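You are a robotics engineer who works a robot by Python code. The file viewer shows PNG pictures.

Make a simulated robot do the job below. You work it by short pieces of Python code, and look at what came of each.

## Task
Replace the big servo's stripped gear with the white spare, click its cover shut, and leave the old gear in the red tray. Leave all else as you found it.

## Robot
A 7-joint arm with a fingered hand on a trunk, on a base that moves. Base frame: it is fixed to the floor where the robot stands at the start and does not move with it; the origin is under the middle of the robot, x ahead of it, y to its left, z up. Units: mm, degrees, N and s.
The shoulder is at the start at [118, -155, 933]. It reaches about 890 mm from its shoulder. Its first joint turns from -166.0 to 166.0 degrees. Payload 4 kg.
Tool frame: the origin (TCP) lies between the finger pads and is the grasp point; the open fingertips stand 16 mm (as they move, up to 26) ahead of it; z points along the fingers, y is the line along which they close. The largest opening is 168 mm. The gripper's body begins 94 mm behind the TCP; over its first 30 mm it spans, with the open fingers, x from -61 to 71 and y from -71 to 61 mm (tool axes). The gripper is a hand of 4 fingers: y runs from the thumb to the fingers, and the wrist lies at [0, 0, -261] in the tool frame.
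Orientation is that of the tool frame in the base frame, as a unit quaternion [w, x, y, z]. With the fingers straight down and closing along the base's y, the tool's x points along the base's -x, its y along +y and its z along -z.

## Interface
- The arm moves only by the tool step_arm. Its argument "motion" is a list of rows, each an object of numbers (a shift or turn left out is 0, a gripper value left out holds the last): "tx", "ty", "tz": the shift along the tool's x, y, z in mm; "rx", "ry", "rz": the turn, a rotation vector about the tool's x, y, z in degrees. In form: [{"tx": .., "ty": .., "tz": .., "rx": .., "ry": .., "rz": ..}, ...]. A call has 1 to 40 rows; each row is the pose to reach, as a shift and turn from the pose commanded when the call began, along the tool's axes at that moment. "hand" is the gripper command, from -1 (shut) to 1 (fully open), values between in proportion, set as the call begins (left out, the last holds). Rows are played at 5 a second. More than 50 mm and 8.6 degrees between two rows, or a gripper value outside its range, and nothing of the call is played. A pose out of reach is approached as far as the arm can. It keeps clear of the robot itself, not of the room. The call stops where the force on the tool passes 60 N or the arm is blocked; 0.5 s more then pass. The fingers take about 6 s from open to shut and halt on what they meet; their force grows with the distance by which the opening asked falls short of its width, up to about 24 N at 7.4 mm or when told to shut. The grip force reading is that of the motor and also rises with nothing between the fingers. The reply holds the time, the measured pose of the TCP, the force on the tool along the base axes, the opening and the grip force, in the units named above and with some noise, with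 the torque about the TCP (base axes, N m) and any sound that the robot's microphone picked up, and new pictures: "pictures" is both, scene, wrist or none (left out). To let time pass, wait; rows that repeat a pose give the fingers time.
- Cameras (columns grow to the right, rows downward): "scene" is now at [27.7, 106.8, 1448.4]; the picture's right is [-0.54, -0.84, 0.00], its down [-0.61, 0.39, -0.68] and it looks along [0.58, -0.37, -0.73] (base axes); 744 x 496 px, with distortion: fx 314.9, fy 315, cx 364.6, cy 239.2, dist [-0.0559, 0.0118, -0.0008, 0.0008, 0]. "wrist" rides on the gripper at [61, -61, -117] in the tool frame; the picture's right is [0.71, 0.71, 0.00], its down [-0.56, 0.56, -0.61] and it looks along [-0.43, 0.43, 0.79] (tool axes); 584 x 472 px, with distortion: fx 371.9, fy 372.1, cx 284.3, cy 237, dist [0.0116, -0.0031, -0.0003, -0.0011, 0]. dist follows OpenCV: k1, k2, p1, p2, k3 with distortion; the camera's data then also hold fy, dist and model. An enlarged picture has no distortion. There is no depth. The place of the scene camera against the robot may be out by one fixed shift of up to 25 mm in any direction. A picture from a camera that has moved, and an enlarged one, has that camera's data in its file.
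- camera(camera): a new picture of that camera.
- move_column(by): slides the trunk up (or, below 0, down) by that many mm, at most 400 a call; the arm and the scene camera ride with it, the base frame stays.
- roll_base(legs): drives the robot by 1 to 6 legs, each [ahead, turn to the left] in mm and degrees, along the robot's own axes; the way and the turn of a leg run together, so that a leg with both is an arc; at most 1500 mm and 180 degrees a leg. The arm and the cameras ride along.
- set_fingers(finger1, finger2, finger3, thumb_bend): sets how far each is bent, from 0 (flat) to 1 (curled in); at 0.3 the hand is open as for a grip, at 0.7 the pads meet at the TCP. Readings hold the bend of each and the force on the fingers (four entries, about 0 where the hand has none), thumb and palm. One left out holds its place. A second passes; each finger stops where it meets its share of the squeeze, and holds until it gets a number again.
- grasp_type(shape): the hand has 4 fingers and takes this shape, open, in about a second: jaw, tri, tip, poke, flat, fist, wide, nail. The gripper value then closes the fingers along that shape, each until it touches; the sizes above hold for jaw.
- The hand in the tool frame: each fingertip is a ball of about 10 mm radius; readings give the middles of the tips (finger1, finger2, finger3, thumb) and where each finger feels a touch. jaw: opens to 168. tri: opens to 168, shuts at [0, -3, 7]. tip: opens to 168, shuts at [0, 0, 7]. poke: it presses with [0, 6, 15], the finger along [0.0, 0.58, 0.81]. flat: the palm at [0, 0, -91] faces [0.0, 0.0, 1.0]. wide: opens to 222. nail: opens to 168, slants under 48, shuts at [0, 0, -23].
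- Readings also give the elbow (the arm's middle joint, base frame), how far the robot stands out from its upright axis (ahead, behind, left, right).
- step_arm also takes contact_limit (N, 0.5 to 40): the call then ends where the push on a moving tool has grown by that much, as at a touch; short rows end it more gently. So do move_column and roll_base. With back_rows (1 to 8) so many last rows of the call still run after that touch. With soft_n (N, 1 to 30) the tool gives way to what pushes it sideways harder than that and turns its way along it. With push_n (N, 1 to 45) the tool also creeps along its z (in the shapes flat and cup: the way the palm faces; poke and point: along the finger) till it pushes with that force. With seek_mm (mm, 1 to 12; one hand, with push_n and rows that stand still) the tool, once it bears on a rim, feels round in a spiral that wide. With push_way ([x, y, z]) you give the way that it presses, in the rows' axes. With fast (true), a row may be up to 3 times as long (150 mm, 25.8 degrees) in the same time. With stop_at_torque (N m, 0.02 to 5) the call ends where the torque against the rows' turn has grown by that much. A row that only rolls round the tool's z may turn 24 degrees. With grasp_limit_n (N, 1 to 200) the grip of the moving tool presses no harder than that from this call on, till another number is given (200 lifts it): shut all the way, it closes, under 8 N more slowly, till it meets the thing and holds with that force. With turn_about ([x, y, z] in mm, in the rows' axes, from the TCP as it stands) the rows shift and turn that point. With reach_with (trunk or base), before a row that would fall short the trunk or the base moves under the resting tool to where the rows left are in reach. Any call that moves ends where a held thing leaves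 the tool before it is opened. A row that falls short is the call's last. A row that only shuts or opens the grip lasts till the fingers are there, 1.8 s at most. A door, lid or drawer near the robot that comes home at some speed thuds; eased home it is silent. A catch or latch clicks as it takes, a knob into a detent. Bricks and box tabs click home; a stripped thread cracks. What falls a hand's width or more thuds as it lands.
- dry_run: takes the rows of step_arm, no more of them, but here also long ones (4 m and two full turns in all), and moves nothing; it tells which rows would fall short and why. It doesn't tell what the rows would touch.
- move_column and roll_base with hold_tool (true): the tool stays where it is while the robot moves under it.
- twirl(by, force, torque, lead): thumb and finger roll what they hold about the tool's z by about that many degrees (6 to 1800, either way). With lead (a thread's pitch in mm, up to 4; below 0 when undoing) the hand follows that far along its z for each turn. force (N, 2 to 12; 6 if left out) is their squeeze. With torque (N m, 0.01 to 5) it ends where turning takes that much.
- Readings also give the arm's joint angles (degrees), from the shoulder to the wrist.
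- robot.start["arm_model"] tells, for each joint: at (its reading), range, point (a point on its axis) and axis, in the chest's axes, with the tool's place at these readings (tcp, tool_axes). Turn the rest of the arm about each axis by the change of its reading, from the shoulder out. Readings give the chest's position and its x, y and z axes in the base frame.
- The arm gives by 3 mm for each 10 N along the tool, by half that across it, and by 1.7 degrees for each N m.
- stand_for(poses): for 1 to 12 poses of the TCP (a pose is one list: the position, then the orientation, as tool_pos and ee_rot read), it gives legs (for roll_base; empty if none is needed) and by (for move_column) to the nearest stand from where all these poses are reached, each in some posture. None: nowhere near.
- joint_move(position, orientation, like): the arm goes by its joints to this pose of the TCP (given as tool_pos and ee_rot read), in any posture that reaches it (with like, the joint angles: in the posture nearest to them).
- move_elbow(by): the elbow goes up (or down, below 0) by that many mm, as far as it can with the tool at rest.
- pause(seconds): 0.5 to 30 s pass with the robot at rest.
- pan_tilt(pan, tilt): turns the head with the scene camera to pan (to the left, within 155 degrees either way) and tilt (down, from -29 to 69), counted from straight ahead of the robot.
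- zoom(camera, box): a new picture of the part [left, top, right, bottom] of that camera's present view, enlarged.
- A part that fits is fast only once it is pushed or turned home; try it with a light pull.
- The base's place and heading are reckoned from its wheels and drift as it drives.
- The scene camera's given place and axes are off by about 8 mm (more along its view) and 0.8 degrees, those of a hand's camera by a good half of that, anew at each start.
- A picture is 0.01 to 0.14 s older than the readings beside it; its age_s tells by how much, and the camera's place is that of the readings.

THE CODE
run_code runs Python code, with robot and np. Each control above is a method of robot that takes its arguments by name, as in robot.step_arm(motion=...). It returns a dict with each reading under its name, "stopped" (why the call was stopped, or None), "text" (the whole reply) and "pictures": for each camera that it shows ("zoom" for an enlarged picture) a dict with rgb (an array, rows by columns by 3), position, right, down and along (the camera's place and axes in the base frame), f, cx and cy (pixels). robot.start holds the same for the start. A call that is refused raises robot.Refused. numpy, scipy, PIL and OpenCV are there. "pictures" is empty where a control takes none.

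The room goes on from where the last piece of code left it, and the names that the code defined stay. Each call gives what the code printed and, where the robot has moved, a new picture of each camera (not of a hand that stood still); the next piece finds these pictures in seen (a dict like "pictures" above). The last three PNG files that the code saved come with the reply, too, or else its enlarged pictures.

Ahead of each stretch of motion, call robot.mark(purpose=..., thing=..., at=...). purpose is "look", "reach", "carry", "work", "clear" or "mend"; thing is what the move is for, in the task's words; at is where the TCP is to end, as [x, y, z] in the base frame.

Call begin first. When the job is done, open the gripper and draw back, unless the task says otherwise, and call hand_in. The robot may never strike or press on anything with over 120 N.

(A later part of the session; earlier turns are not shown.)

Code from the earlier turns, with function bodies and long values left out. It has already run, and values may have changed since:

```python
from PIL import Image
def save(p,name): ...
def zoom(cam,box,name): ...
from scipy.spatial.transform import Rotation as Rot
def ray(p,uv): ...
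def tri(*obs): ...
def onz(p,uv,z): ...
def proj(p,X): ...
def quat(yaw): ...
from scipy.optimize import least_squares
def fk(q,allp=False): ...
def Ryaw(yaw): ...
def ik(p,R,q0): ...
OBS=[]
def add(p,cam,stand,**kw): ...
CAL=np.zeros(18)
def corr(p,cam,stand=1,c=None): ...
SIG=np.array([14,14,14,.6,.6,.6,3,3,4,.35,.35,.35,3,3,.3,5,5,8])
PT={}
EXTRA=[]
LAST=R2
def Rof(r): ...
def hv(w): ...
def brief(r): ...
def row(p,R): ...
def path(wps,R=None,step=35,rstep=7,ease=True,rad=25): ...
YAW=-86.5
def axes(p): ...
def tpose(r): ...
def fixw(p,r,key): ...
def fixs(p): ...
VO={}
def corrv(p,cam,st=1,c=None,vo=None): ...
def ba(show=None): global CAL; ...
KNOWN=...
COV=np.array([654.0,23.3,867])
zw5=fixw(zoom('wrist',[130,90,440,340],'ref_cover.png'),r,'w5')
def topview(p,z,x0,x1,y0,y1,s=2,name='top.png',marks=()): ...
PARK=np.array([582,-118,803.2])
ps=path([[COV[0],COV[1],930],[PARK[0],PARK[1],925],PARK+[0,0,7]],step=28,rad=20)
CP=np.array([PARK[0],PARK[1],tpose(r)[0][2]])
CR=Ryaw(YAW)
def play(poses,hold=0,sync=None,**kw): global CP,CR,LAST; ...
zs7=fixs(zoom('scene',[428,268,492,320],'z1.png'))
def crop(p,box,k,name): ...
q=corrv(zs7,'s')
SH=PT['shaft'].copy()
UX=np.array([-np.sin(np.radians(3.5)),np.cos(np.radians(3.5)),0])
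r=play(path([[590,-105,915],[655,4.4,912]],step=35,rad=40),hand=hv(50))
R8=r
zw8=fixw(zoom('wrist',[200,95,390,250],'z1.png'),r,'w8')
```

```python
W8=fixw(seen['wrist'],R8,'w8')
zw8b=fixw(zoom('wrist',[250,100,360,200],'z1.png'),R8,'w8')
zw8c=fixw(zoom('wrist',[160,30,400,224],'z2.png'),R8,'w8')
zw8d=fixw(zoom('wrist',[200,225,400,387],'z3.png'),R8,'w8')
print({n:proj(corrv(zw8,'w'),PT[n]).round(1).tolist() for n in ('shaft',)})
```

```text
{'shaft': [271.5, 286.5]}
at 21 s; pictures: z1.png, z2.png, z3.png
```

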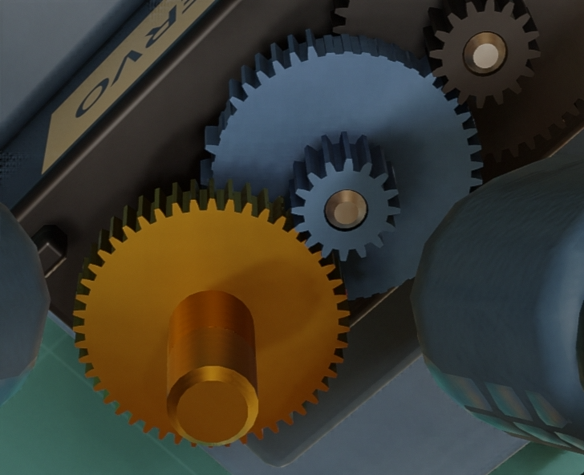

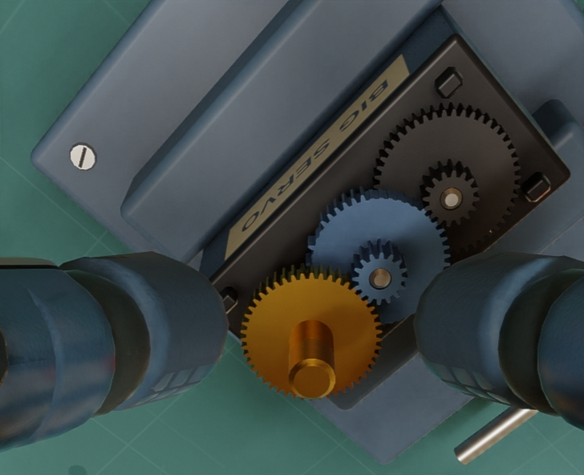

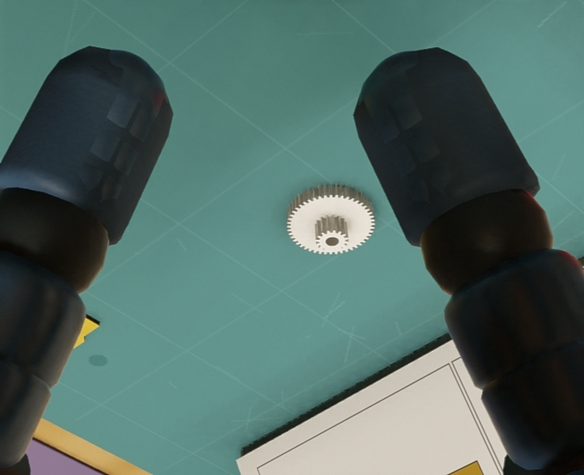

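```python
add(zw8,'w',1,shaft=(272,278),midpin=(357.5,151.5),darkpin=(447,50),bwheel=(271,223))
add(zw8c,'w',1,screwR=(82.5,157),seamFL=(457,35))
add(zw8d,'w',1,spare=(332,241),dotE=(98,360))
add(zs7,'s',1,shaft=(498.5,158),midpin=(398.5,191.5),darkpin=(310,201.5),bwheel=(483,202))
import inspect
def ba(show=None,sv=.9):
    global CAL
    names=sorted({o[3] for o in OBS if sum(1 for u in OBS if u[3]==o[3])>1});views=sorted({o[0]['view'] for o in OBS});nv=len(views)
    X0=[PT[n] if n in PT else tri(*[(corrv(o[0],o[1],o[2]),o[4]) for o in OBS if o[3]==n])[0] for n in names]
    def f(v):
        c=v[:18];vo=dict(zip(views,v[18:18+6*nv].reshape(-1,6)));X=dict(zip(names,v[18+6*nv:].reshape(-1,3)));res=[c/SIG];cache={}
        for k in views: res.append(vo[k]/np.array([sv,sv,sv*.7,.1,.1,.1] if k[0]=='w' else [1,1,1,.08,.08,.08]))
        for p,cam,st,n,uv in OBS:
            if n not in X: continue
            if id(p) not in cache: cache[id(p)]=corrv(p,cam,st,c,vo)
            res.append((proj(cache[id(p)],X[n])-uv)/1.3)
        for p,cam,st,P,uv,s in KNOWN: res.append((proj(corr(p,cam,st,c),P)-uv)/s)
        for grp in (['topFL','topFR','topBL','topBR'],['screwL','screwR'],['dotA','dotB','dotC','dotD','dotE']):
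            z=np.array([X[g][2] for g in grp]);res.append((z-z.mean())/.2)
        for e in EXTRA: res.append(np.atleast_1d(e(X,c)))
        return np.concatenate(res)
    s=least_squares(f,np.r_[CAL,np.ravel([VO.get(k,np.zeros(6)) for k in views]),np.ravel(X0)],loss='soft_l1',x_scale='jac',max_nfev=20)
    CAL=s.x[:18];VO.update(zip(views,s.x[18:18+6*nv].reshape(-1,6)));PT.update(zip(names,s.x[18+6*nv:].reshape(-1,3)))
    sd=np.sqrt(np.diag(np.linalg.inv(s.jac.T@s.jac)))
    print('cal',CAL,'\nsd',sd[:18],'rms',np.sqrt(np.mean(s.fun**2)),'max',np.abs(s.fun).max())
    for k in views: print(k,VO[k],end='; ')
    print()
    for i,n in enumerate(names):
        if show is None or n in show: print(n,PT[n],sd[18+6*nv+3*i:21+6*nv+3*i])
EXTRA=[lambda X,c:(X['shaft']-X['bwheel'])[:2]/.2]
# the gripped cover gives a tool-frame reference: its corners lie at +-37.5, +-18.75 about the tool axis
def tool_xy(p,uv,zt,c=None):
    o,d=ray(corr(p,'w',1,c),uv);t,R=p['tp'];o=R.T@(o-t);d=R.T@d;return o+d*(zt-o[2])/d[2]
add(zw5,'w',1,topFL=(382,108),topFR=(114,340),topBL=(509,241),topBR=(242,423),shaft=(236,355),seamFL=(370,44))
def e_cov(X,c):
    P=np.array([[382,108],[114,340],[509,241],[242,423]],float);z=-7.
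    A=np.array([tool_xy(zw5,u,z,c) for u in P]);B=np.array([tool_xy(zw5,u,z+1,c) for u in P])
    L=lambda A:np.linalg.norm(A[0]+A[2]-A[1]-A[3])/2
    k=(75-L(A))/(L(B)-L(A));C=A+k*(B-A);e_cov.C=C
    return (C.mean(0)[:2]-[-0.2,0.05])/.3
EXTRA.append(e_cov)
print(e_cov(None,CAL)*.3,e_cov.C)
ba();print(e_cov(None,CAL)*.3,e_cov.C)
print('tool',tpose(R8)[0]+VO['w8'][:3],CP)
```

```text
[-0.85  0.09] [[ 36.7  -18.68  -7.47]
 [-38.3  -18.83  -7.47]
 [ 36.2   19.31  -7.47]
 [-38.79  18.77  -7.47]]
cal [ -7.39  -6.95 -22.26   0.08   0.64   0.5   -2.27  -2.05  -3.11  -0.14   0.08   0.02  -1.64   1.44  -0.06   2.02   2.18   0.56] 
sd [3.1  3.37 7.06 0.15 0.21 0.19 0.52 0.7  0.91 0.1  0.14 0.19 1.43 1.71 0.13 2.9  4.73 5.31] rms 0.5386888956192175 max 2.361763168772112
s0 [-0.06  0.03 -0.1  -0.    0.02 -0.01]; s1 [-0.23 -0.07 -0.17  0.01  0.01 -0.  ]; s2 [ 0.08  0.46 -0.04  0.03 -0.01  0.02]; w0 [ 0.1   0.15  0.01  0.01 -0.01 -0.02]; w2 [ 0.05 -0.09  0.27  0.01  0.    0.02]; w3 [-0.01  0.64 -0.51  0.01 -0.   -0.06]; w4 [-0.25 -0.18  0.5   0.01  0.01  0.04]; w5 [-0.44 -0.1  -0.34 -0.01  0.    0.02]; w8 [ 0.97 -0.83  0.18 -0.01 -0.01 -0.  ]; 
bwheel [654.91   5.65 861.71] [0.69 0.6  1.46]
darkpin [651.97  43.89 857.84] [0.94 0.61 1.76]
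dotA [561.41  94.52 779.37] [0.99 0.92 1.4 ]
dotB [565.16  -1.63 779.34] [0.59 0.66 1.38]
dotC [ 672.75 -115.9   779.37] [0.79 0.85 1.4 ]
dotD [854.53  16.48 779.36] [1.6  1.2  1.41]
dotE [ 814.37 -215.    779.36] [1.32 1.49 1.41]
midpin [653.2   24.98 864.28] [0.96 0.66 1.79]
screwL [599.11  69.43 795.55] [0.7  0.65 1.36]
screwR [604.56 -26.53 795.5 ] [0.59 0.61 1.35]
seamFL [633.01  61.14 843.2 ] [0.72 0.59 1.34]
seamFR [637.39 -13.96 843.33] [0.67 0.6  1.29]
shaft [654.96   5.64 878.36] [0.66 0.57 1.23]
spare [809.54 -97.17 791.7 ] [1.71 1.39 1.88]
topBL [670.41  63.11 873.47] [0.82 0.59 1.24]
topBR [674.98 -12.03 873.51] [0.71 0.62 1.23]
topFL [632.66  60.94 873.37] [0.71 0.58 1.24]
topFR [637.32 -14.12 873.49] [0.62 0.59 1.22]
[-0.09 -0.01] [[ 37.45 -18.8   -8.01]
 [-37.55 -18.9   -8.01]
 [ 36.97  19.16  -8.01]
 [-38.03  18.71  -8.01]]
tool [655.95   5.04 912.25] [655.    4.4 912. ]
at 21 s; pictures: none, as the robot has not moved
```

```python
robot.mark(purpose='reach',thing="brass output gear",at=[654.5,4.9,881.3])
r=play(path([[654.4,4.9,881.3]],step=10),hand=hv(24));R9=r
zw9=fixw(zoom('wrist',[215,150,365,272],'z1.png'),r,'w9')
print({n:proj(corr(zw9,'w'),PT[n]).round(1).tolist() for n in ('shaft','bwheel','midpin')})
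t,R=zw9['tp'];print([(z,proj(corr(zw9,'w'),t+R@[0,0,z]).round(1).tolist()) for z in (0,3,6,20)])
zs9=fixs(zoom('scene',[428,262,508,316],'z2.png'))
```

```text
t 22.9 pos [652.7, 4.7, 882.1] yaw/ry/rx [-86.76   0.    -0.  ] F [-0.7, -2.2, 2.9] M [0.03, 0.01, 0.0] w 23.9 g 0.0 stop None
   ff [3.4, 0.0, 0.1, 0.0, 0.0, 0.0] tips [[18.8, 0.4, 4.3], [0.1, 21.9, 6.5], [-23.5, 0.1, 7.6], [0.2, -20.1, 6.7]]
   > touch: [[19.2, -0.3, 16.1], -, -, -]
   > joints allow a turn about the tool's z of: [160.0, -190.0]
   CP [654.4   4.9 881.3] tp [652.76   4.98 881.12]
{'shaft': [309.2, 310.1], 'bwheel': [305.8, 221.6], 'midpin': [433.6, 123.4]}
[(0, [290.9, 316.9]), (3, [290.6, 299.4]), (6, [290.2, 282.5]), (20, [288.7, 210.1])]
at 23 s; pictures: scene, wrist, z1.png, z2.png
```

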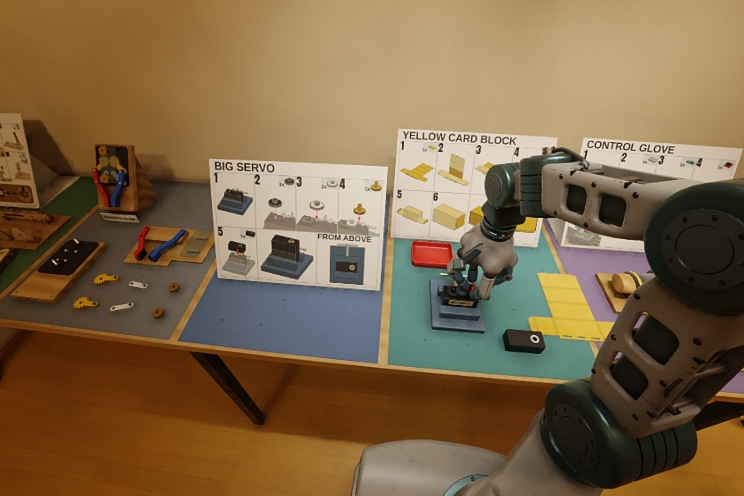

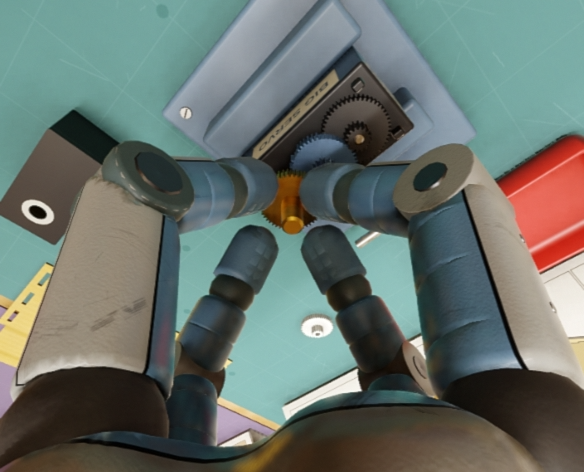

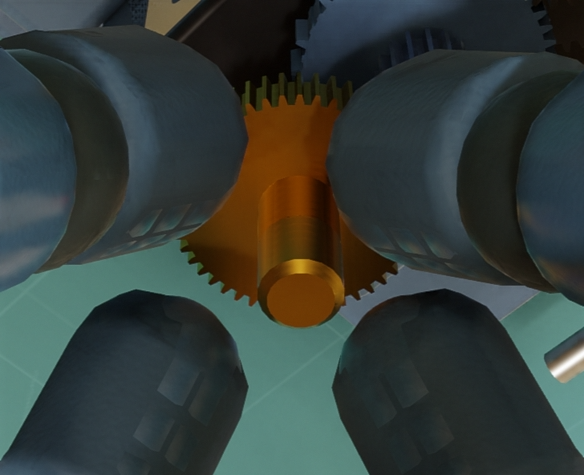

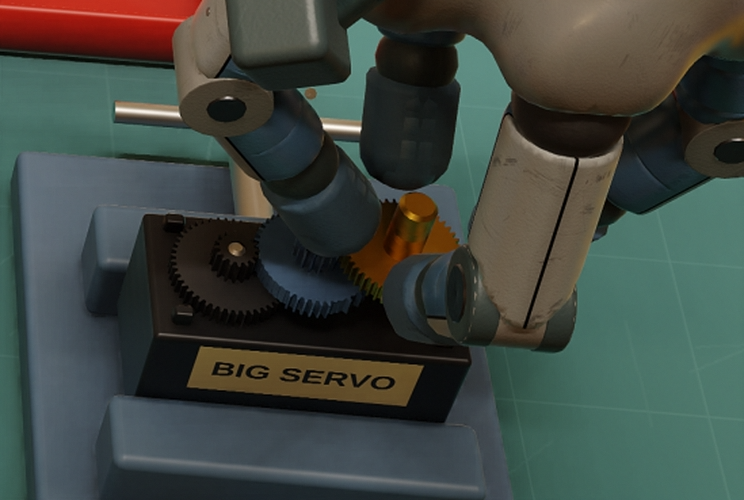

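```python
r=play([(CP+[0.7,0.8,0.5],CR)],hold=3,hand=-1,grasp_limit_n=8);R10=r
zw10=fixw(zoom('wrist',[215,150,365,272],'z1.png'),r,'w10')
zs10=fixs(zoom('scene',[428,262,508,316],'z2.png'))
```

```text
t 24.3 pos [653.3, 6.3, 881.1] yaw/ry/rx [-86.68   0.16  -0.  ] F [-1.1, -0.7, 2.2] M [0.0, 0.0, 0.01] w 5.3 g 8.2 stop None
   ff [6.8, 9.1, 8.1, 0.0, 9.5, 0.1] tips [[10.3, 1.0, 4.0], [0.6, 12.2, 8.2], [-14.6, 0.0, 7.7], [-0.2, -13.8, 6.9]]
   > mean force: [-0.54, 0.43, 4.2]
   > touch: [[5.2, 0.0, 7.5], [-0.9, 13.3, 17.1], [-14.1, 0.5, 16.5], [-1.1, -13.9, 16.8]]
   > joints allow a turn about the tool's z of: [160.0, -190.0]
   CP [655.1   5.7 881.8] tp [653.41   7.06 881.99]
at 24 s; pictures: scene, wrist, z1.png, z2.png
```

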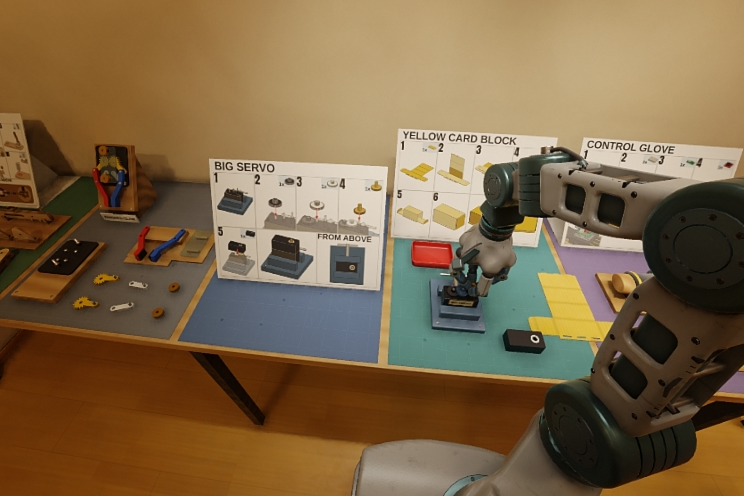

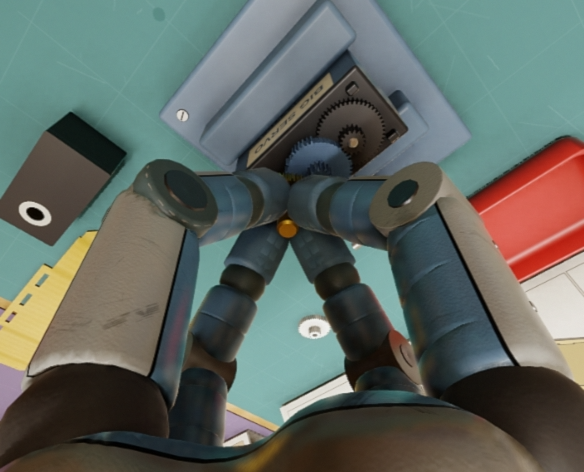

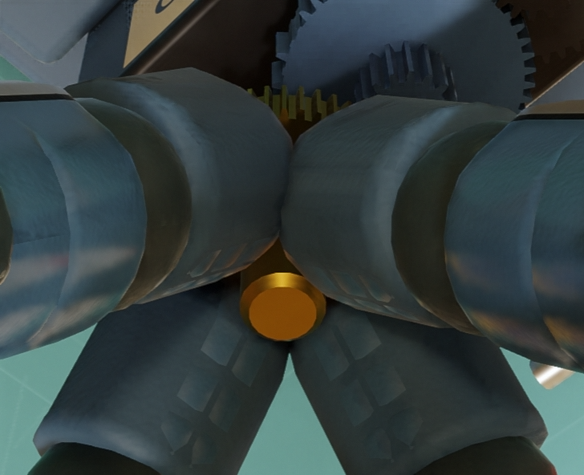

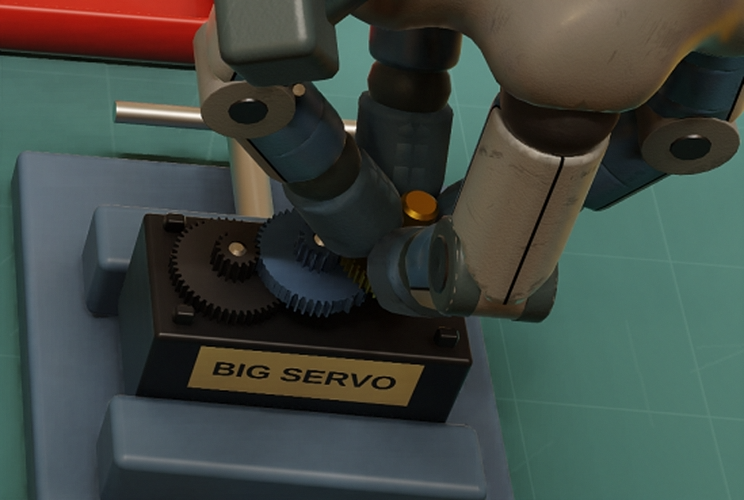

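```python
robot.mark(purpose='mend',thing="brass output gear",at=(CP+[0,0,2.3]).tolist())
r=play([(CP,CR),(CP,CR),(CP+[0,0,2.3],CR)],hand=hv(17));R11=r
zw11=fixw(zoom('wrist',[215,150,365,272],'z1.png'),r,'w11')
zs11=fixs(zoom('scene',[428,262,508,316],'z2.png'))
```

```text
t 25.8 pos [655.6, 7.6, 884.0] yaw/ry/rx [-86.68   0.    -0.  ] F [-0.2, -0.2, 1.0] M [0.03, 0.03, 0.0] w 18.7 g 0.1 stop None
   ff [1.7, 0.0, 0.0, 0.0, 0.0, 0.0] tips [[22.2, -0.3, 6.7], [0.4, 17.9, 7.0], [-18.1, 0.0, 6.6], [1.0, -18.6, 6.1]]
   > touch: [[22.1, -1.6, 17.5], -, -, -]
   > joints allow a turn about the tool's z of: [160.0, -190.0]
   CP [655.1   5.7 884.1] tp [654.71   8.06 884.22]
at 26 s; pictures: scene, wrist, z1.png, z2.png
```

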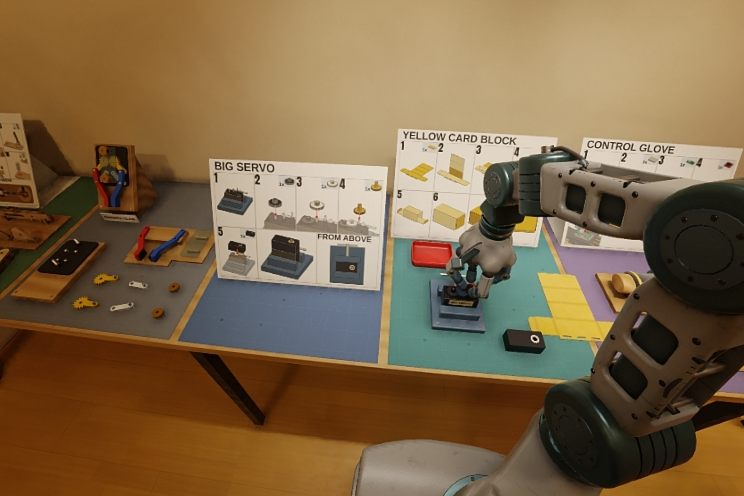

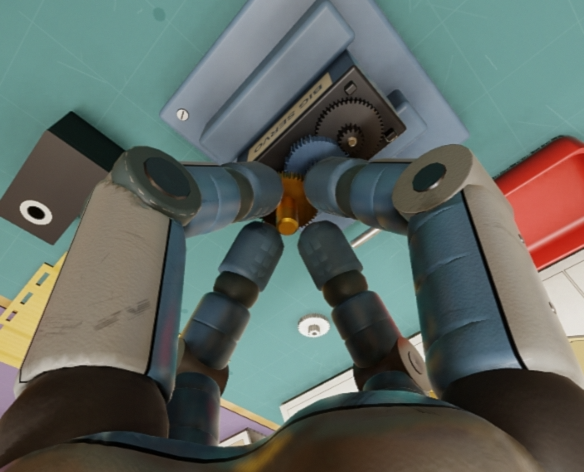

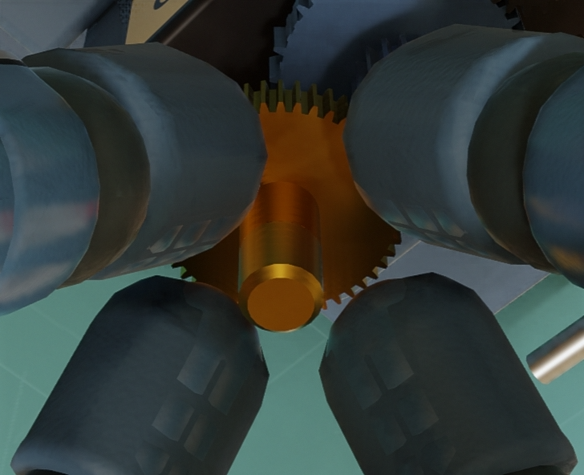

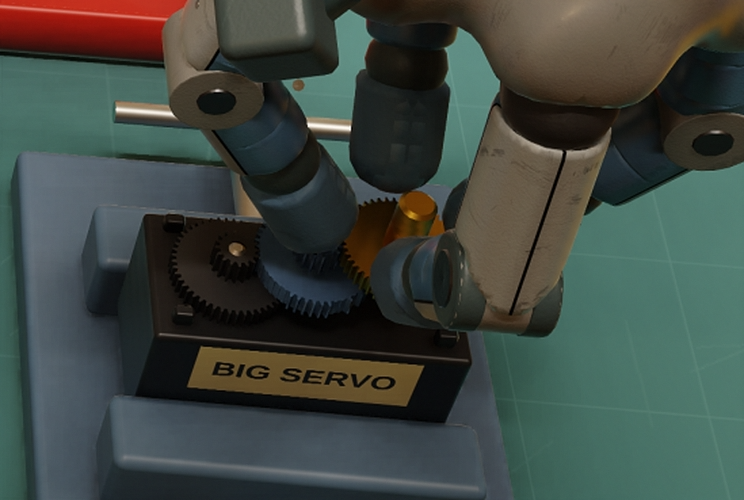

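```python
robot.mark(purpose='reach',thing="brass output gear",at=(CP+[0.6,-1.6,1.2]).tolist())
r=play([(CP+[0.6,-1.6,1.2],CR)])
r=play([(CP,CR)],hand=-1,grasp_limit_n=8);R12=r
zw12=fixw(zoom('wrist',[215,150,365,272],'z1.png'),r,'w12')
zs12=fixs(zoom('scene',[428,262,508,316],'z2.png'))
```

```text
t 26.5 pos [654.5, 5.7, 884.7] yaw/ry/rx [-86.68   0.16  -0.  ] F [0.2, -0.2, 1.0] M [0.03, 0.02, -0.01] w 18.4 g 0.1 stop None
   ff [0.1, 0.0, 0.1, 0.0, 0.0, 0.0] tips [[18.7, 0.1, 7.8], [0.4, 17.9, 7.0], [-18.1, 0.0, 6.6], [1.0, -18.6, 6.1]]
   > joints allow a turn about the tool's z of: [160.0, -190.0]
   CP [655.7   4.1 885.3] tp [654.09   5.79 885.35]
t 27.8 pos [654.5, 5.6, 884.4] yaw/ry/rx [-86.68   0.16  -0.  ] F [-0.4, 0.8, 0.2] M [-0.01, -0.01, 0.0] w 3.6 g 5.8 stop None
   ff [5.7, 5.9, 5.8, 0.0, 6.4, 0.0] tips [[11.3, -0.6, 6.6], [-0.1, 11.2, 6.8], [-12.4, 0.2, 7.0], [0.7, -12.7, 6.9]]
   > mean force: [0.18, -0.06, 0.47]
   > touch: [[4.6, -1.1, 7.0], [-1.1, 3.9, 7.3], [-4.6, 0.4, 7.3], [-0.8, -5.1, 6.8]]
   > joints allow a turn about the tool's z of: [160.0, -190.0]
   CP [655.7   4.1 885.3] tp [654.35   6.19 885.2 ]
at 28 s; pictures: scene, wrist, z1.png, z2.png
```

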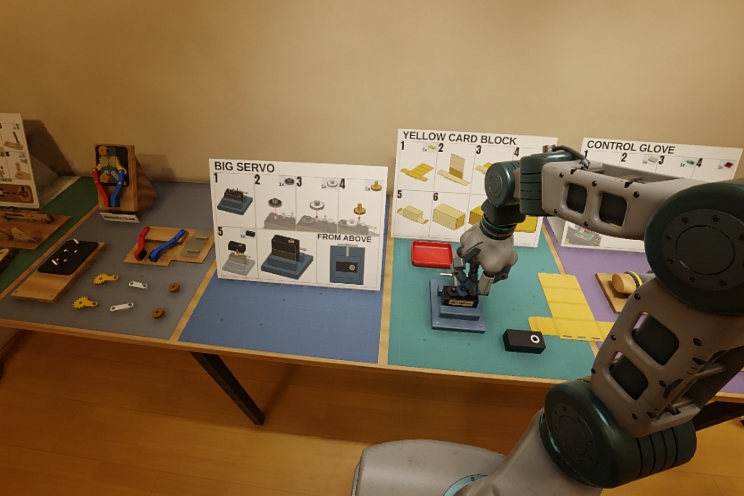

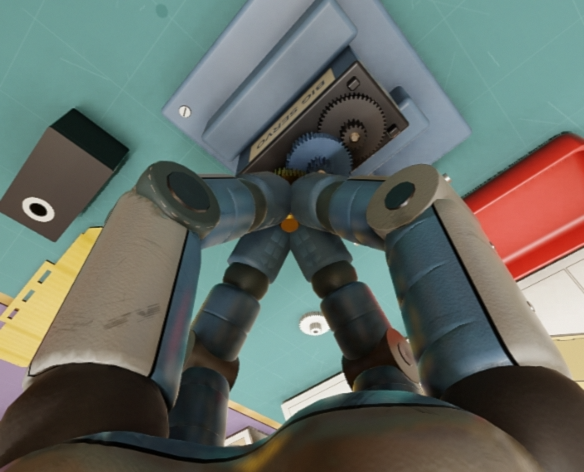

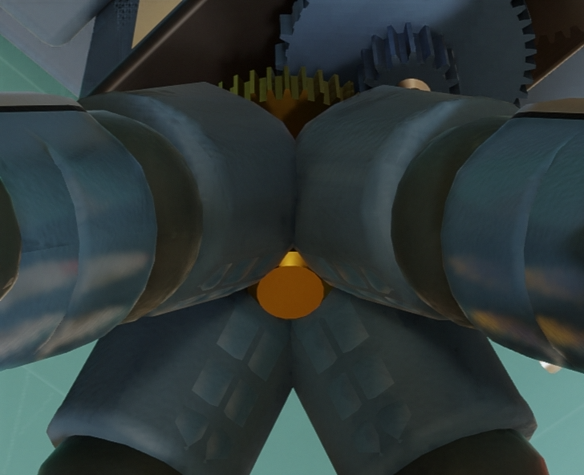

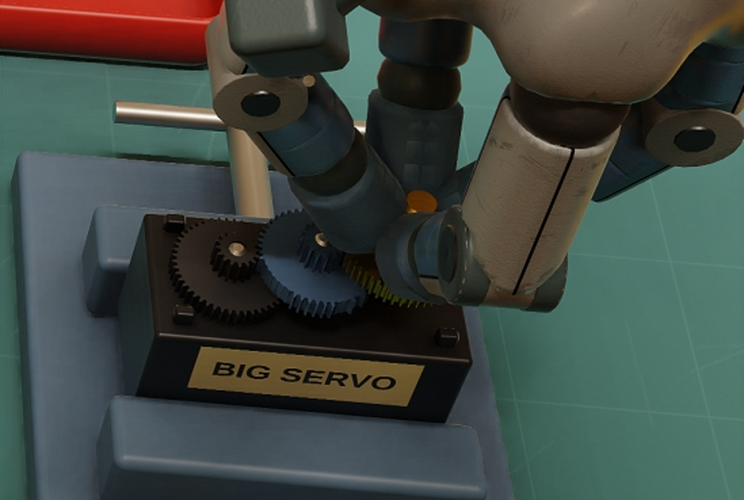

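```python
W12=fixw(seen['wrist'],R12,'w12');BR_CP=CP.copy()
zw12b=fixw(zoom('wrist',[160,30,420,240],'z3.png'),R12,'w12')
robot.mark(purpose='carry',thing="brass output gear",at=[720,-100,806])
r=play(path([CP+[0,0,24]],step=4,ease=False),contact_limit=8);R13=r
zw13=fixw(zoom('wrist',[215,150,365,272],'z1.png'),r,'w13')
zw13b=fixw(zoom('wrist',[160,30,420,240],'z3.png'),r,'w13')
zs13=fixs(zoom('scene',[428,262,508,316],'z2.png'))
```

```text
t 29.4 pos [654.5, 5.4, 909.2] yaw/ry/rx [-86.68   0.    -0.  ] F [-0.4, -0.4, 0.5] M [-0.02, 0.0, 0.03] w 3.8 g 5.6 stop None
   ff [5.6, 5.9, 5.8, 0.0, 6.4, 0.1] tips [[11.3, -0.6, 6.6], [-0.1, 11.2, 6.8], [-12.4, 0.2, 7.0], [0.7, -12.7, 6.9]]
   > touch: [[4.6, -0.4, 6.5], [-1.0, 3.9, 6.8], [-5.1, -0.3, 7.1], [0.3, -4.4, 7.4]]
   > joints allow a turn about the tool's z of: [160.0, -190.0]
   CP [655.7   4.1 909.3] tp [654.28   5.86 909.5 ]
at 29 s; pictures: scene, wrist, z1.png, z3.png, z2.png
```

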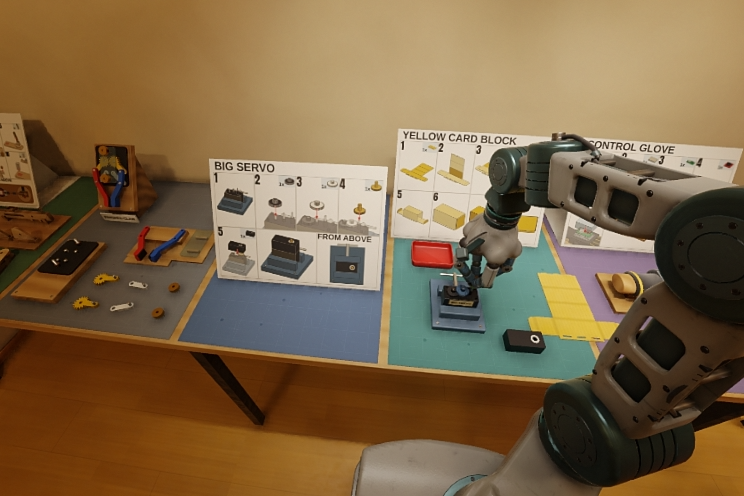

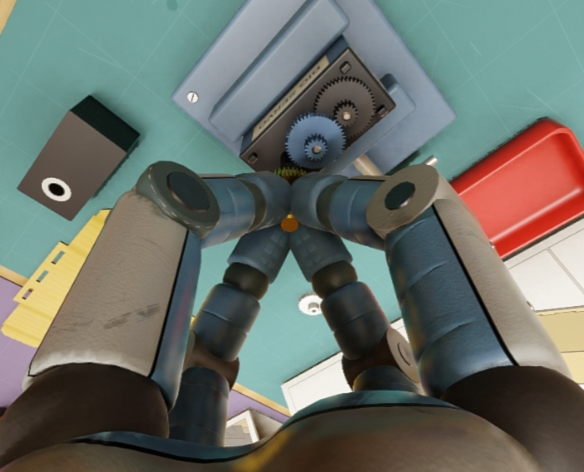

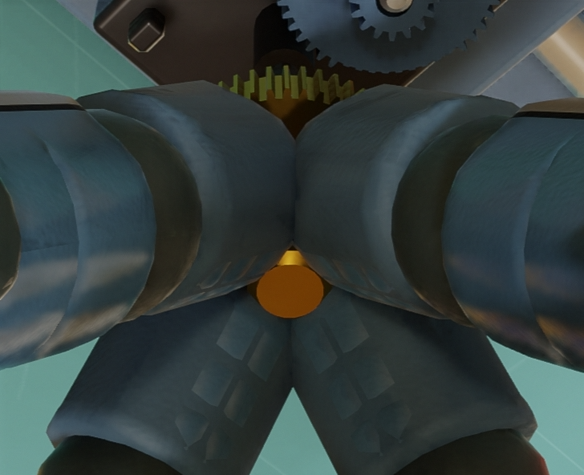

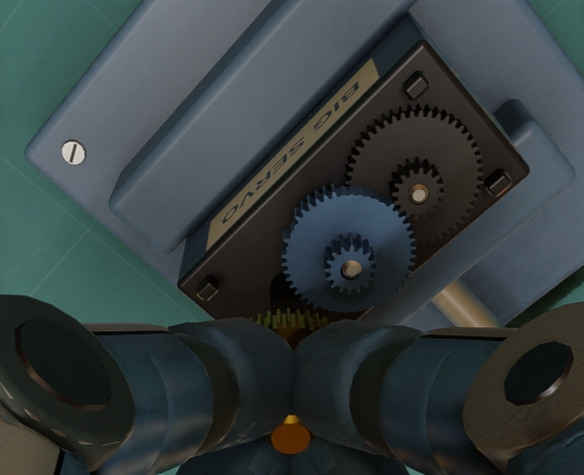

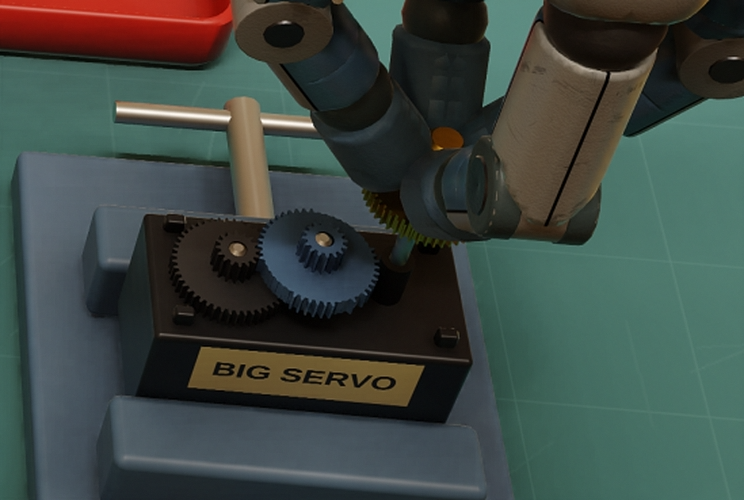

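```python
W13=fixw(seen['wrist'],R13,'w13')
BP=np.array([702,-108,805.5])
r=play(path([CP+[0,0,8],[BP[0],BP[1],910],BP+[0,0,8]],step=25,rad=35))
r=play(path([BP+[0,0,-4]],step=1.2,ease=False),contact_limit=2);R14=r
zw14=fixw(zoom('wrist',[215,150,365,272],'z1.png'),r,'w14')
zs14=fixs(zoom('scene',[428,268,492,320],'z2.png'))
```

```text
t 32.3 pos [700.0, -106.4, 814.4] yaw/ry/rx [-86.68   0.16  -0.  ] F [-0.2, 0.0, 0.7] M [0.01, -0.01, 0.0] w 4.2 g 8.0 stop None
   ff [7.7, 7.6, 7.9, 0.0, 8.0, 0.1] tips [[11.3, -0.6, 6.6], [-0.1, 11.2, 6.8], [-12.4, 0.2, 7.0], [0.7, -12.7, 6.9]]
   > touch: [[5.1, -0.9, 7.3], [-0.6, 3.9, 6.5], [-5.0, -1.4, 7.0], [0.2, -5.1, 7.4]]
   > joints allow a turn about the tool's z of: [180.0, -170.0]
   CP [ 702.  -108.   813.5] tp [ 700.04 -106.28  814.79]
t 34.4 pos [701.2, -108.4, 806.2] yaw/ry/rx [-86.68   0.    -0.  ] F [0.3, -0.5, 0.9] M [0.03, 0.01, 0.02] w 4.2 g 7.6 stop stopped in row 8: the force on the tool changed by as much as was asked; the commanded pose now lies on the row's line, as far along as the tool got
   ff [7.9, 8.1, 8.0, 0.0, 8.2, 0.1] tips [[11.3, -0.6, 6.6], [-0.1, 11.2, 6.8], [-12.4, 0.2, 7.0], [0.7, -12.7, 6.9]]
   > touch: [[3.9, -0.8, 7.5], [0.5, 4.3, 7.7], [-4.5, -0.5, 6.3], [-1.5, -4.4, 6.3]]
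   > joints allow a turn about the tool's z of: [180.0, -170.0]
   > stopped in row 8: the force on the tool changed by as much as was asked; the commanded pose now lies on the row's line, as far along as the tool got
   CP [ 702.   -108.    806.82] tp [ 700.63 -107.28  806.82]
at 34 s; pictures: scene, wrist, z1.png, z2.png
```

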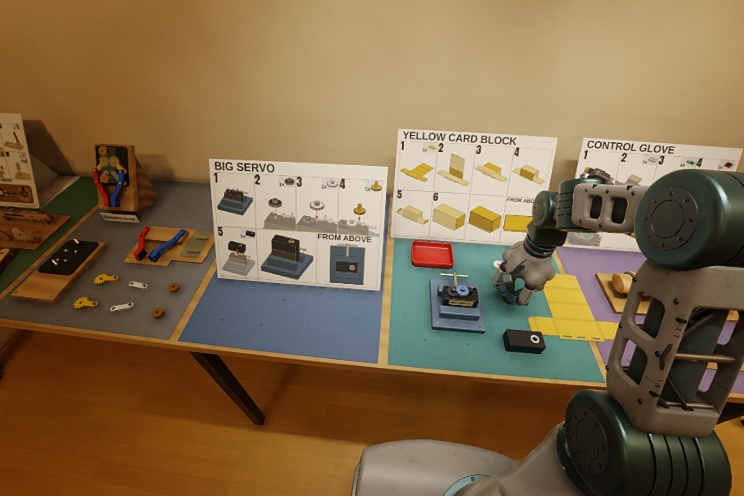

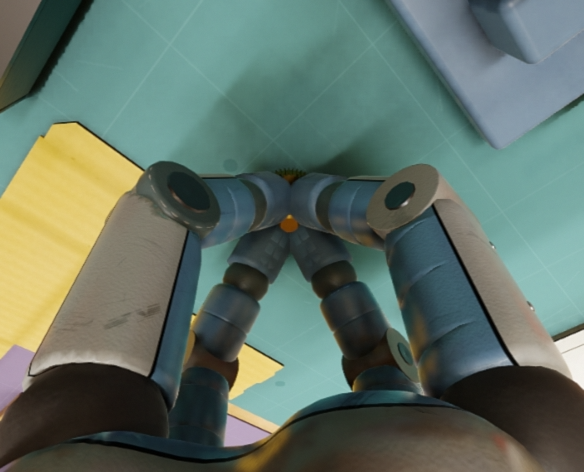

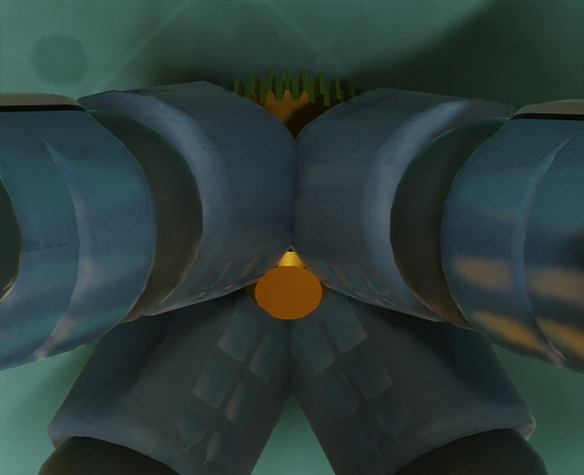

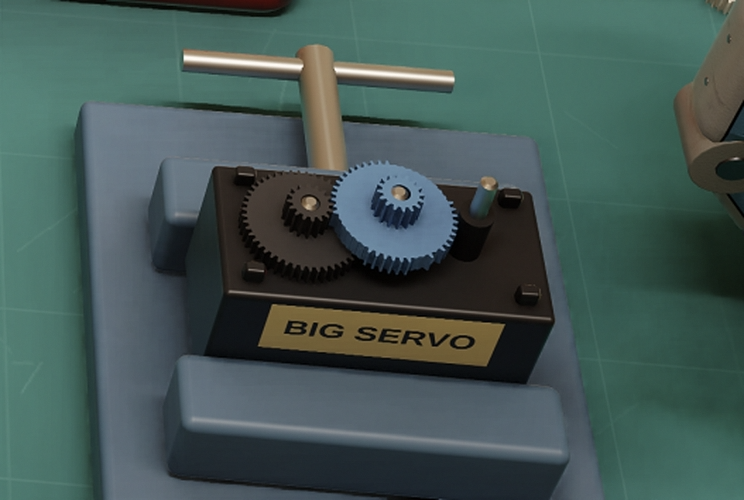

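```python
BP_CP=CP.copy();W14=fixw(seen['wrist'],R14,'w14')
robot.mark(purpose='clear',thing="brass output gear",at=(CP+[0,0,30]).tolist())
r=play([(CP,CR)],hand=hv(24))
zw15=fixw(zoom('wrist',[215,150,365,272],'z1.png'),r,'w15')
MID=np.array([653.8,24.7])
robot.mark(purpose='reach',thing="stripped gear",at=[653.8,24.7,850])
r=play(path([[CP[0],CP[1],905],[654.6,23.5,905]],step=32,rad=45))
r=robot.grasp_type(shape='nail');brief(r);R16=r;LAST=r;print(r['bend'])
```

```text
t 35.3 pos [700.9, -108.4, 805.8] yaw/ry/rx [-86.68   0.16  -0.  ] F [0.2, -0.7, 0.1] M [0.01, 0.01, -0.02] w 24.5 g 0.0 stop None
   ff [0.0, 0.0, 0.0, 0.0, 0.1, 0.1] tips [[20.1, 0.1, 7.0], [0.3, 21.1, 7.2], [-22.7, -0.3, 6.1], [0.1, -21.4, 6.4]]
   > mean force: [0.12, -0.11, 0.66]
   > joints allow a turn about the tool's z of: [180.0, -170.0]
   CP [ 702.   -108.    806.82] tp [ 700.3  -107.29  806.26]
t 37.7 pos [651.9, 24.9, 903.3] yaw/ry/rx [-86.68  -0.    -0.16] F [-0.6, -0.4, 0.4] M [-0.02, 0.0, -0.02] w 23.8 g 0.0 stop None
   ff [0.1, 0.0, 0.1, 0.0, 0.1, 0.0] tips [[21.7, 0.2, 7.4], [0.1, 21.8, 6.9], [-22.7, -0.3, 6.1], [-0.3, -20.6, 6.3]]
   > joints allow a turn about the tool's z of: [160.0, -190.0]
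   CP [654.6  23.5 905. ] tp [651.54  25.32 904.36]
t 38.6 pos [652.1, 24.4, 903.2] yaw/ry/rx [-86.68   0.16  -0.  ] F [0.4, -0.1, -0.3] M [-0.02, 0.01, 0.02] w 166.8 g 0.0 stop None
   ff [0.1, 0.0, 0.0, 0.1, 0.1, 0.0] tips [[119.8, 0.2, -8.3], [0.5, 91.9, 7.5], [-120.1, 0.1, -8.6], [0.1, -92.2, 7.2]]
[0.08, 0.31, 0.08, 0.31]
at 39 s; pictures: scene, wrist, z1.png
```

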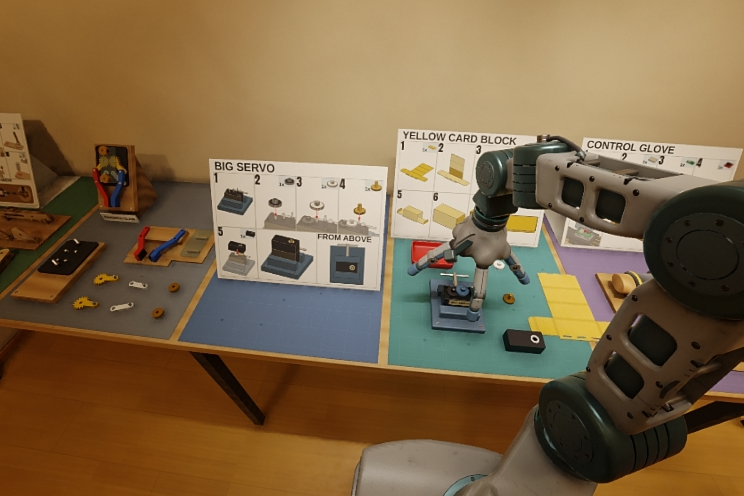

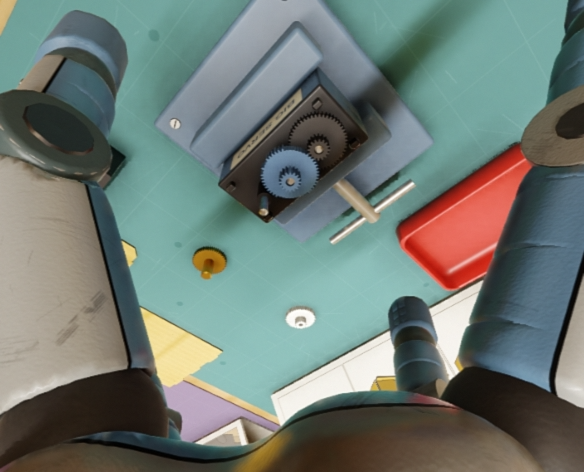

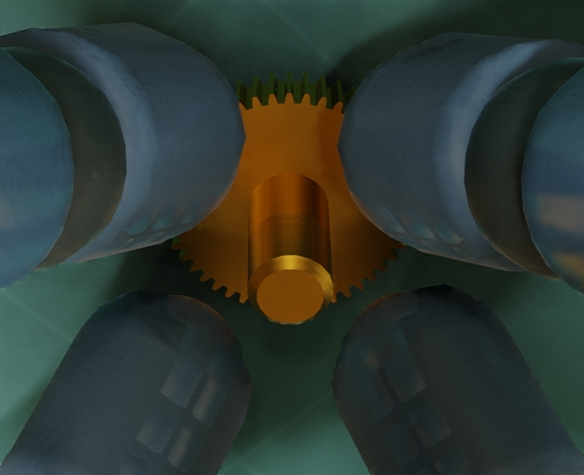

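```python
W16=fixw(seen['wrist'],R16,'w16')
zw16=fixw(zoom('wrist',[160,50,400,244],'z1.png'),R16,'w16')
zw16b=fixw(zoom('wrist',[160,215,340,360],'z2.png'),R16,'w16')
zw16c=fixw(zoom('wrist',[240,135,345,220],'z3.png'),R16,'w16')
r=play(path([[655.6,23.3,882]],step=4),hand=hv(36));R17=r;print(r['bend'])
```

```text
t 40.8 pos [654.1, 25.8, 882.1] yaw/ry/rx [-86.68   0.16  -0.  ] F [0.2, -0.8, 0.0] M [-0.02, -0.01, 0.01] w 45.9 g 4.9 stop None
   ff [0.1, 0.0, 0.0, 0.0, 0.0, 0.0] tips [[123.3, 0.1, -12.3], [-0.6, 33.3, -18.6], [-123.1, -0.2, -12.4], [0.5, -27.4, -23.5]]
   > joints allow a turn about the tool's z of: [160.0, -190.0]
   CP [655.6  23.3 882. ] tp [654.11  25.88 882.41]
[0.05, 0.63, 0.05, 0.45]
at 41 s; pictures: scene, wrist, z1.png, z2.png, z3.png
```

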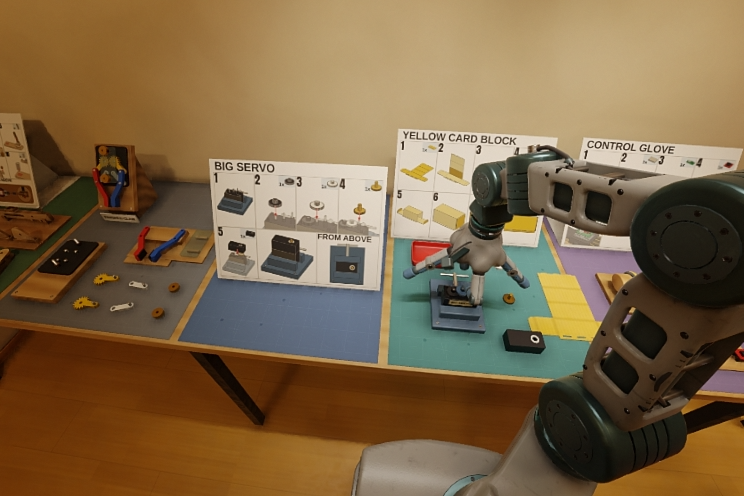

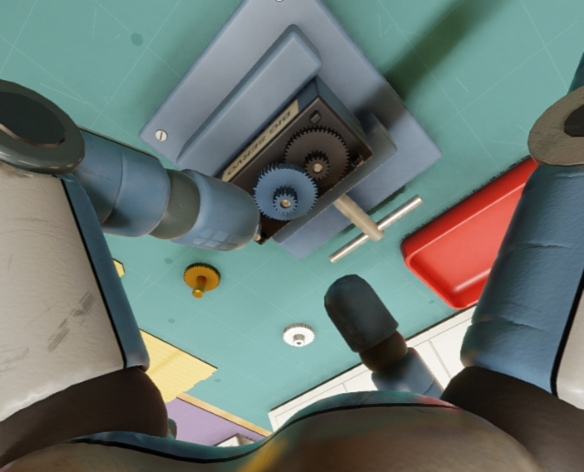

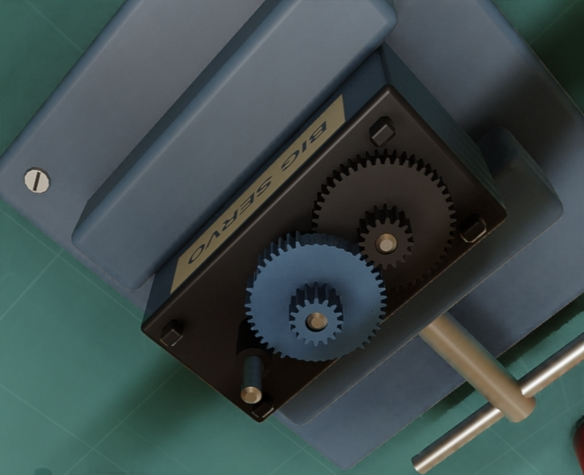

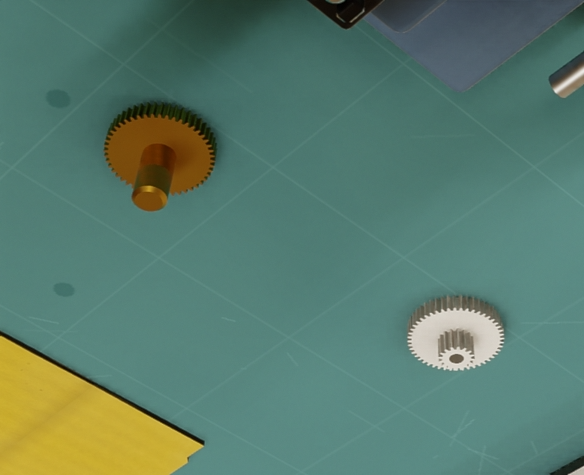

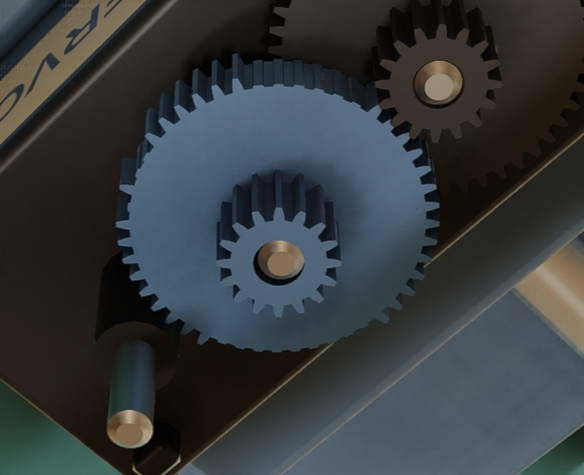

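```python
q=robot.camera(camera='wrist');print(q.keys())
print(robot.dry_run(motion=[{'tx':0}])['text'])
zs17=fixs(zoom('scene',[400,230,540,324],'z1.png'))
zw17=fixw(zoom('wrist',[140,110,420,380],'z2.png'),R17,'w17')
```

```text
dict_keys(['stopped', 'text', 'taken', 'pictures'])
every row is in reach
fingertips at the last pose, as now bent (base frame): [[648.0, 144.0, 890.0], [685.0, 26.0, 903.0], [662.0, -95.0, 891.0], [628.0, 23.0, 905.0]]
at 41 s; pictures: scene, wrist, z1.png, z2.png
```

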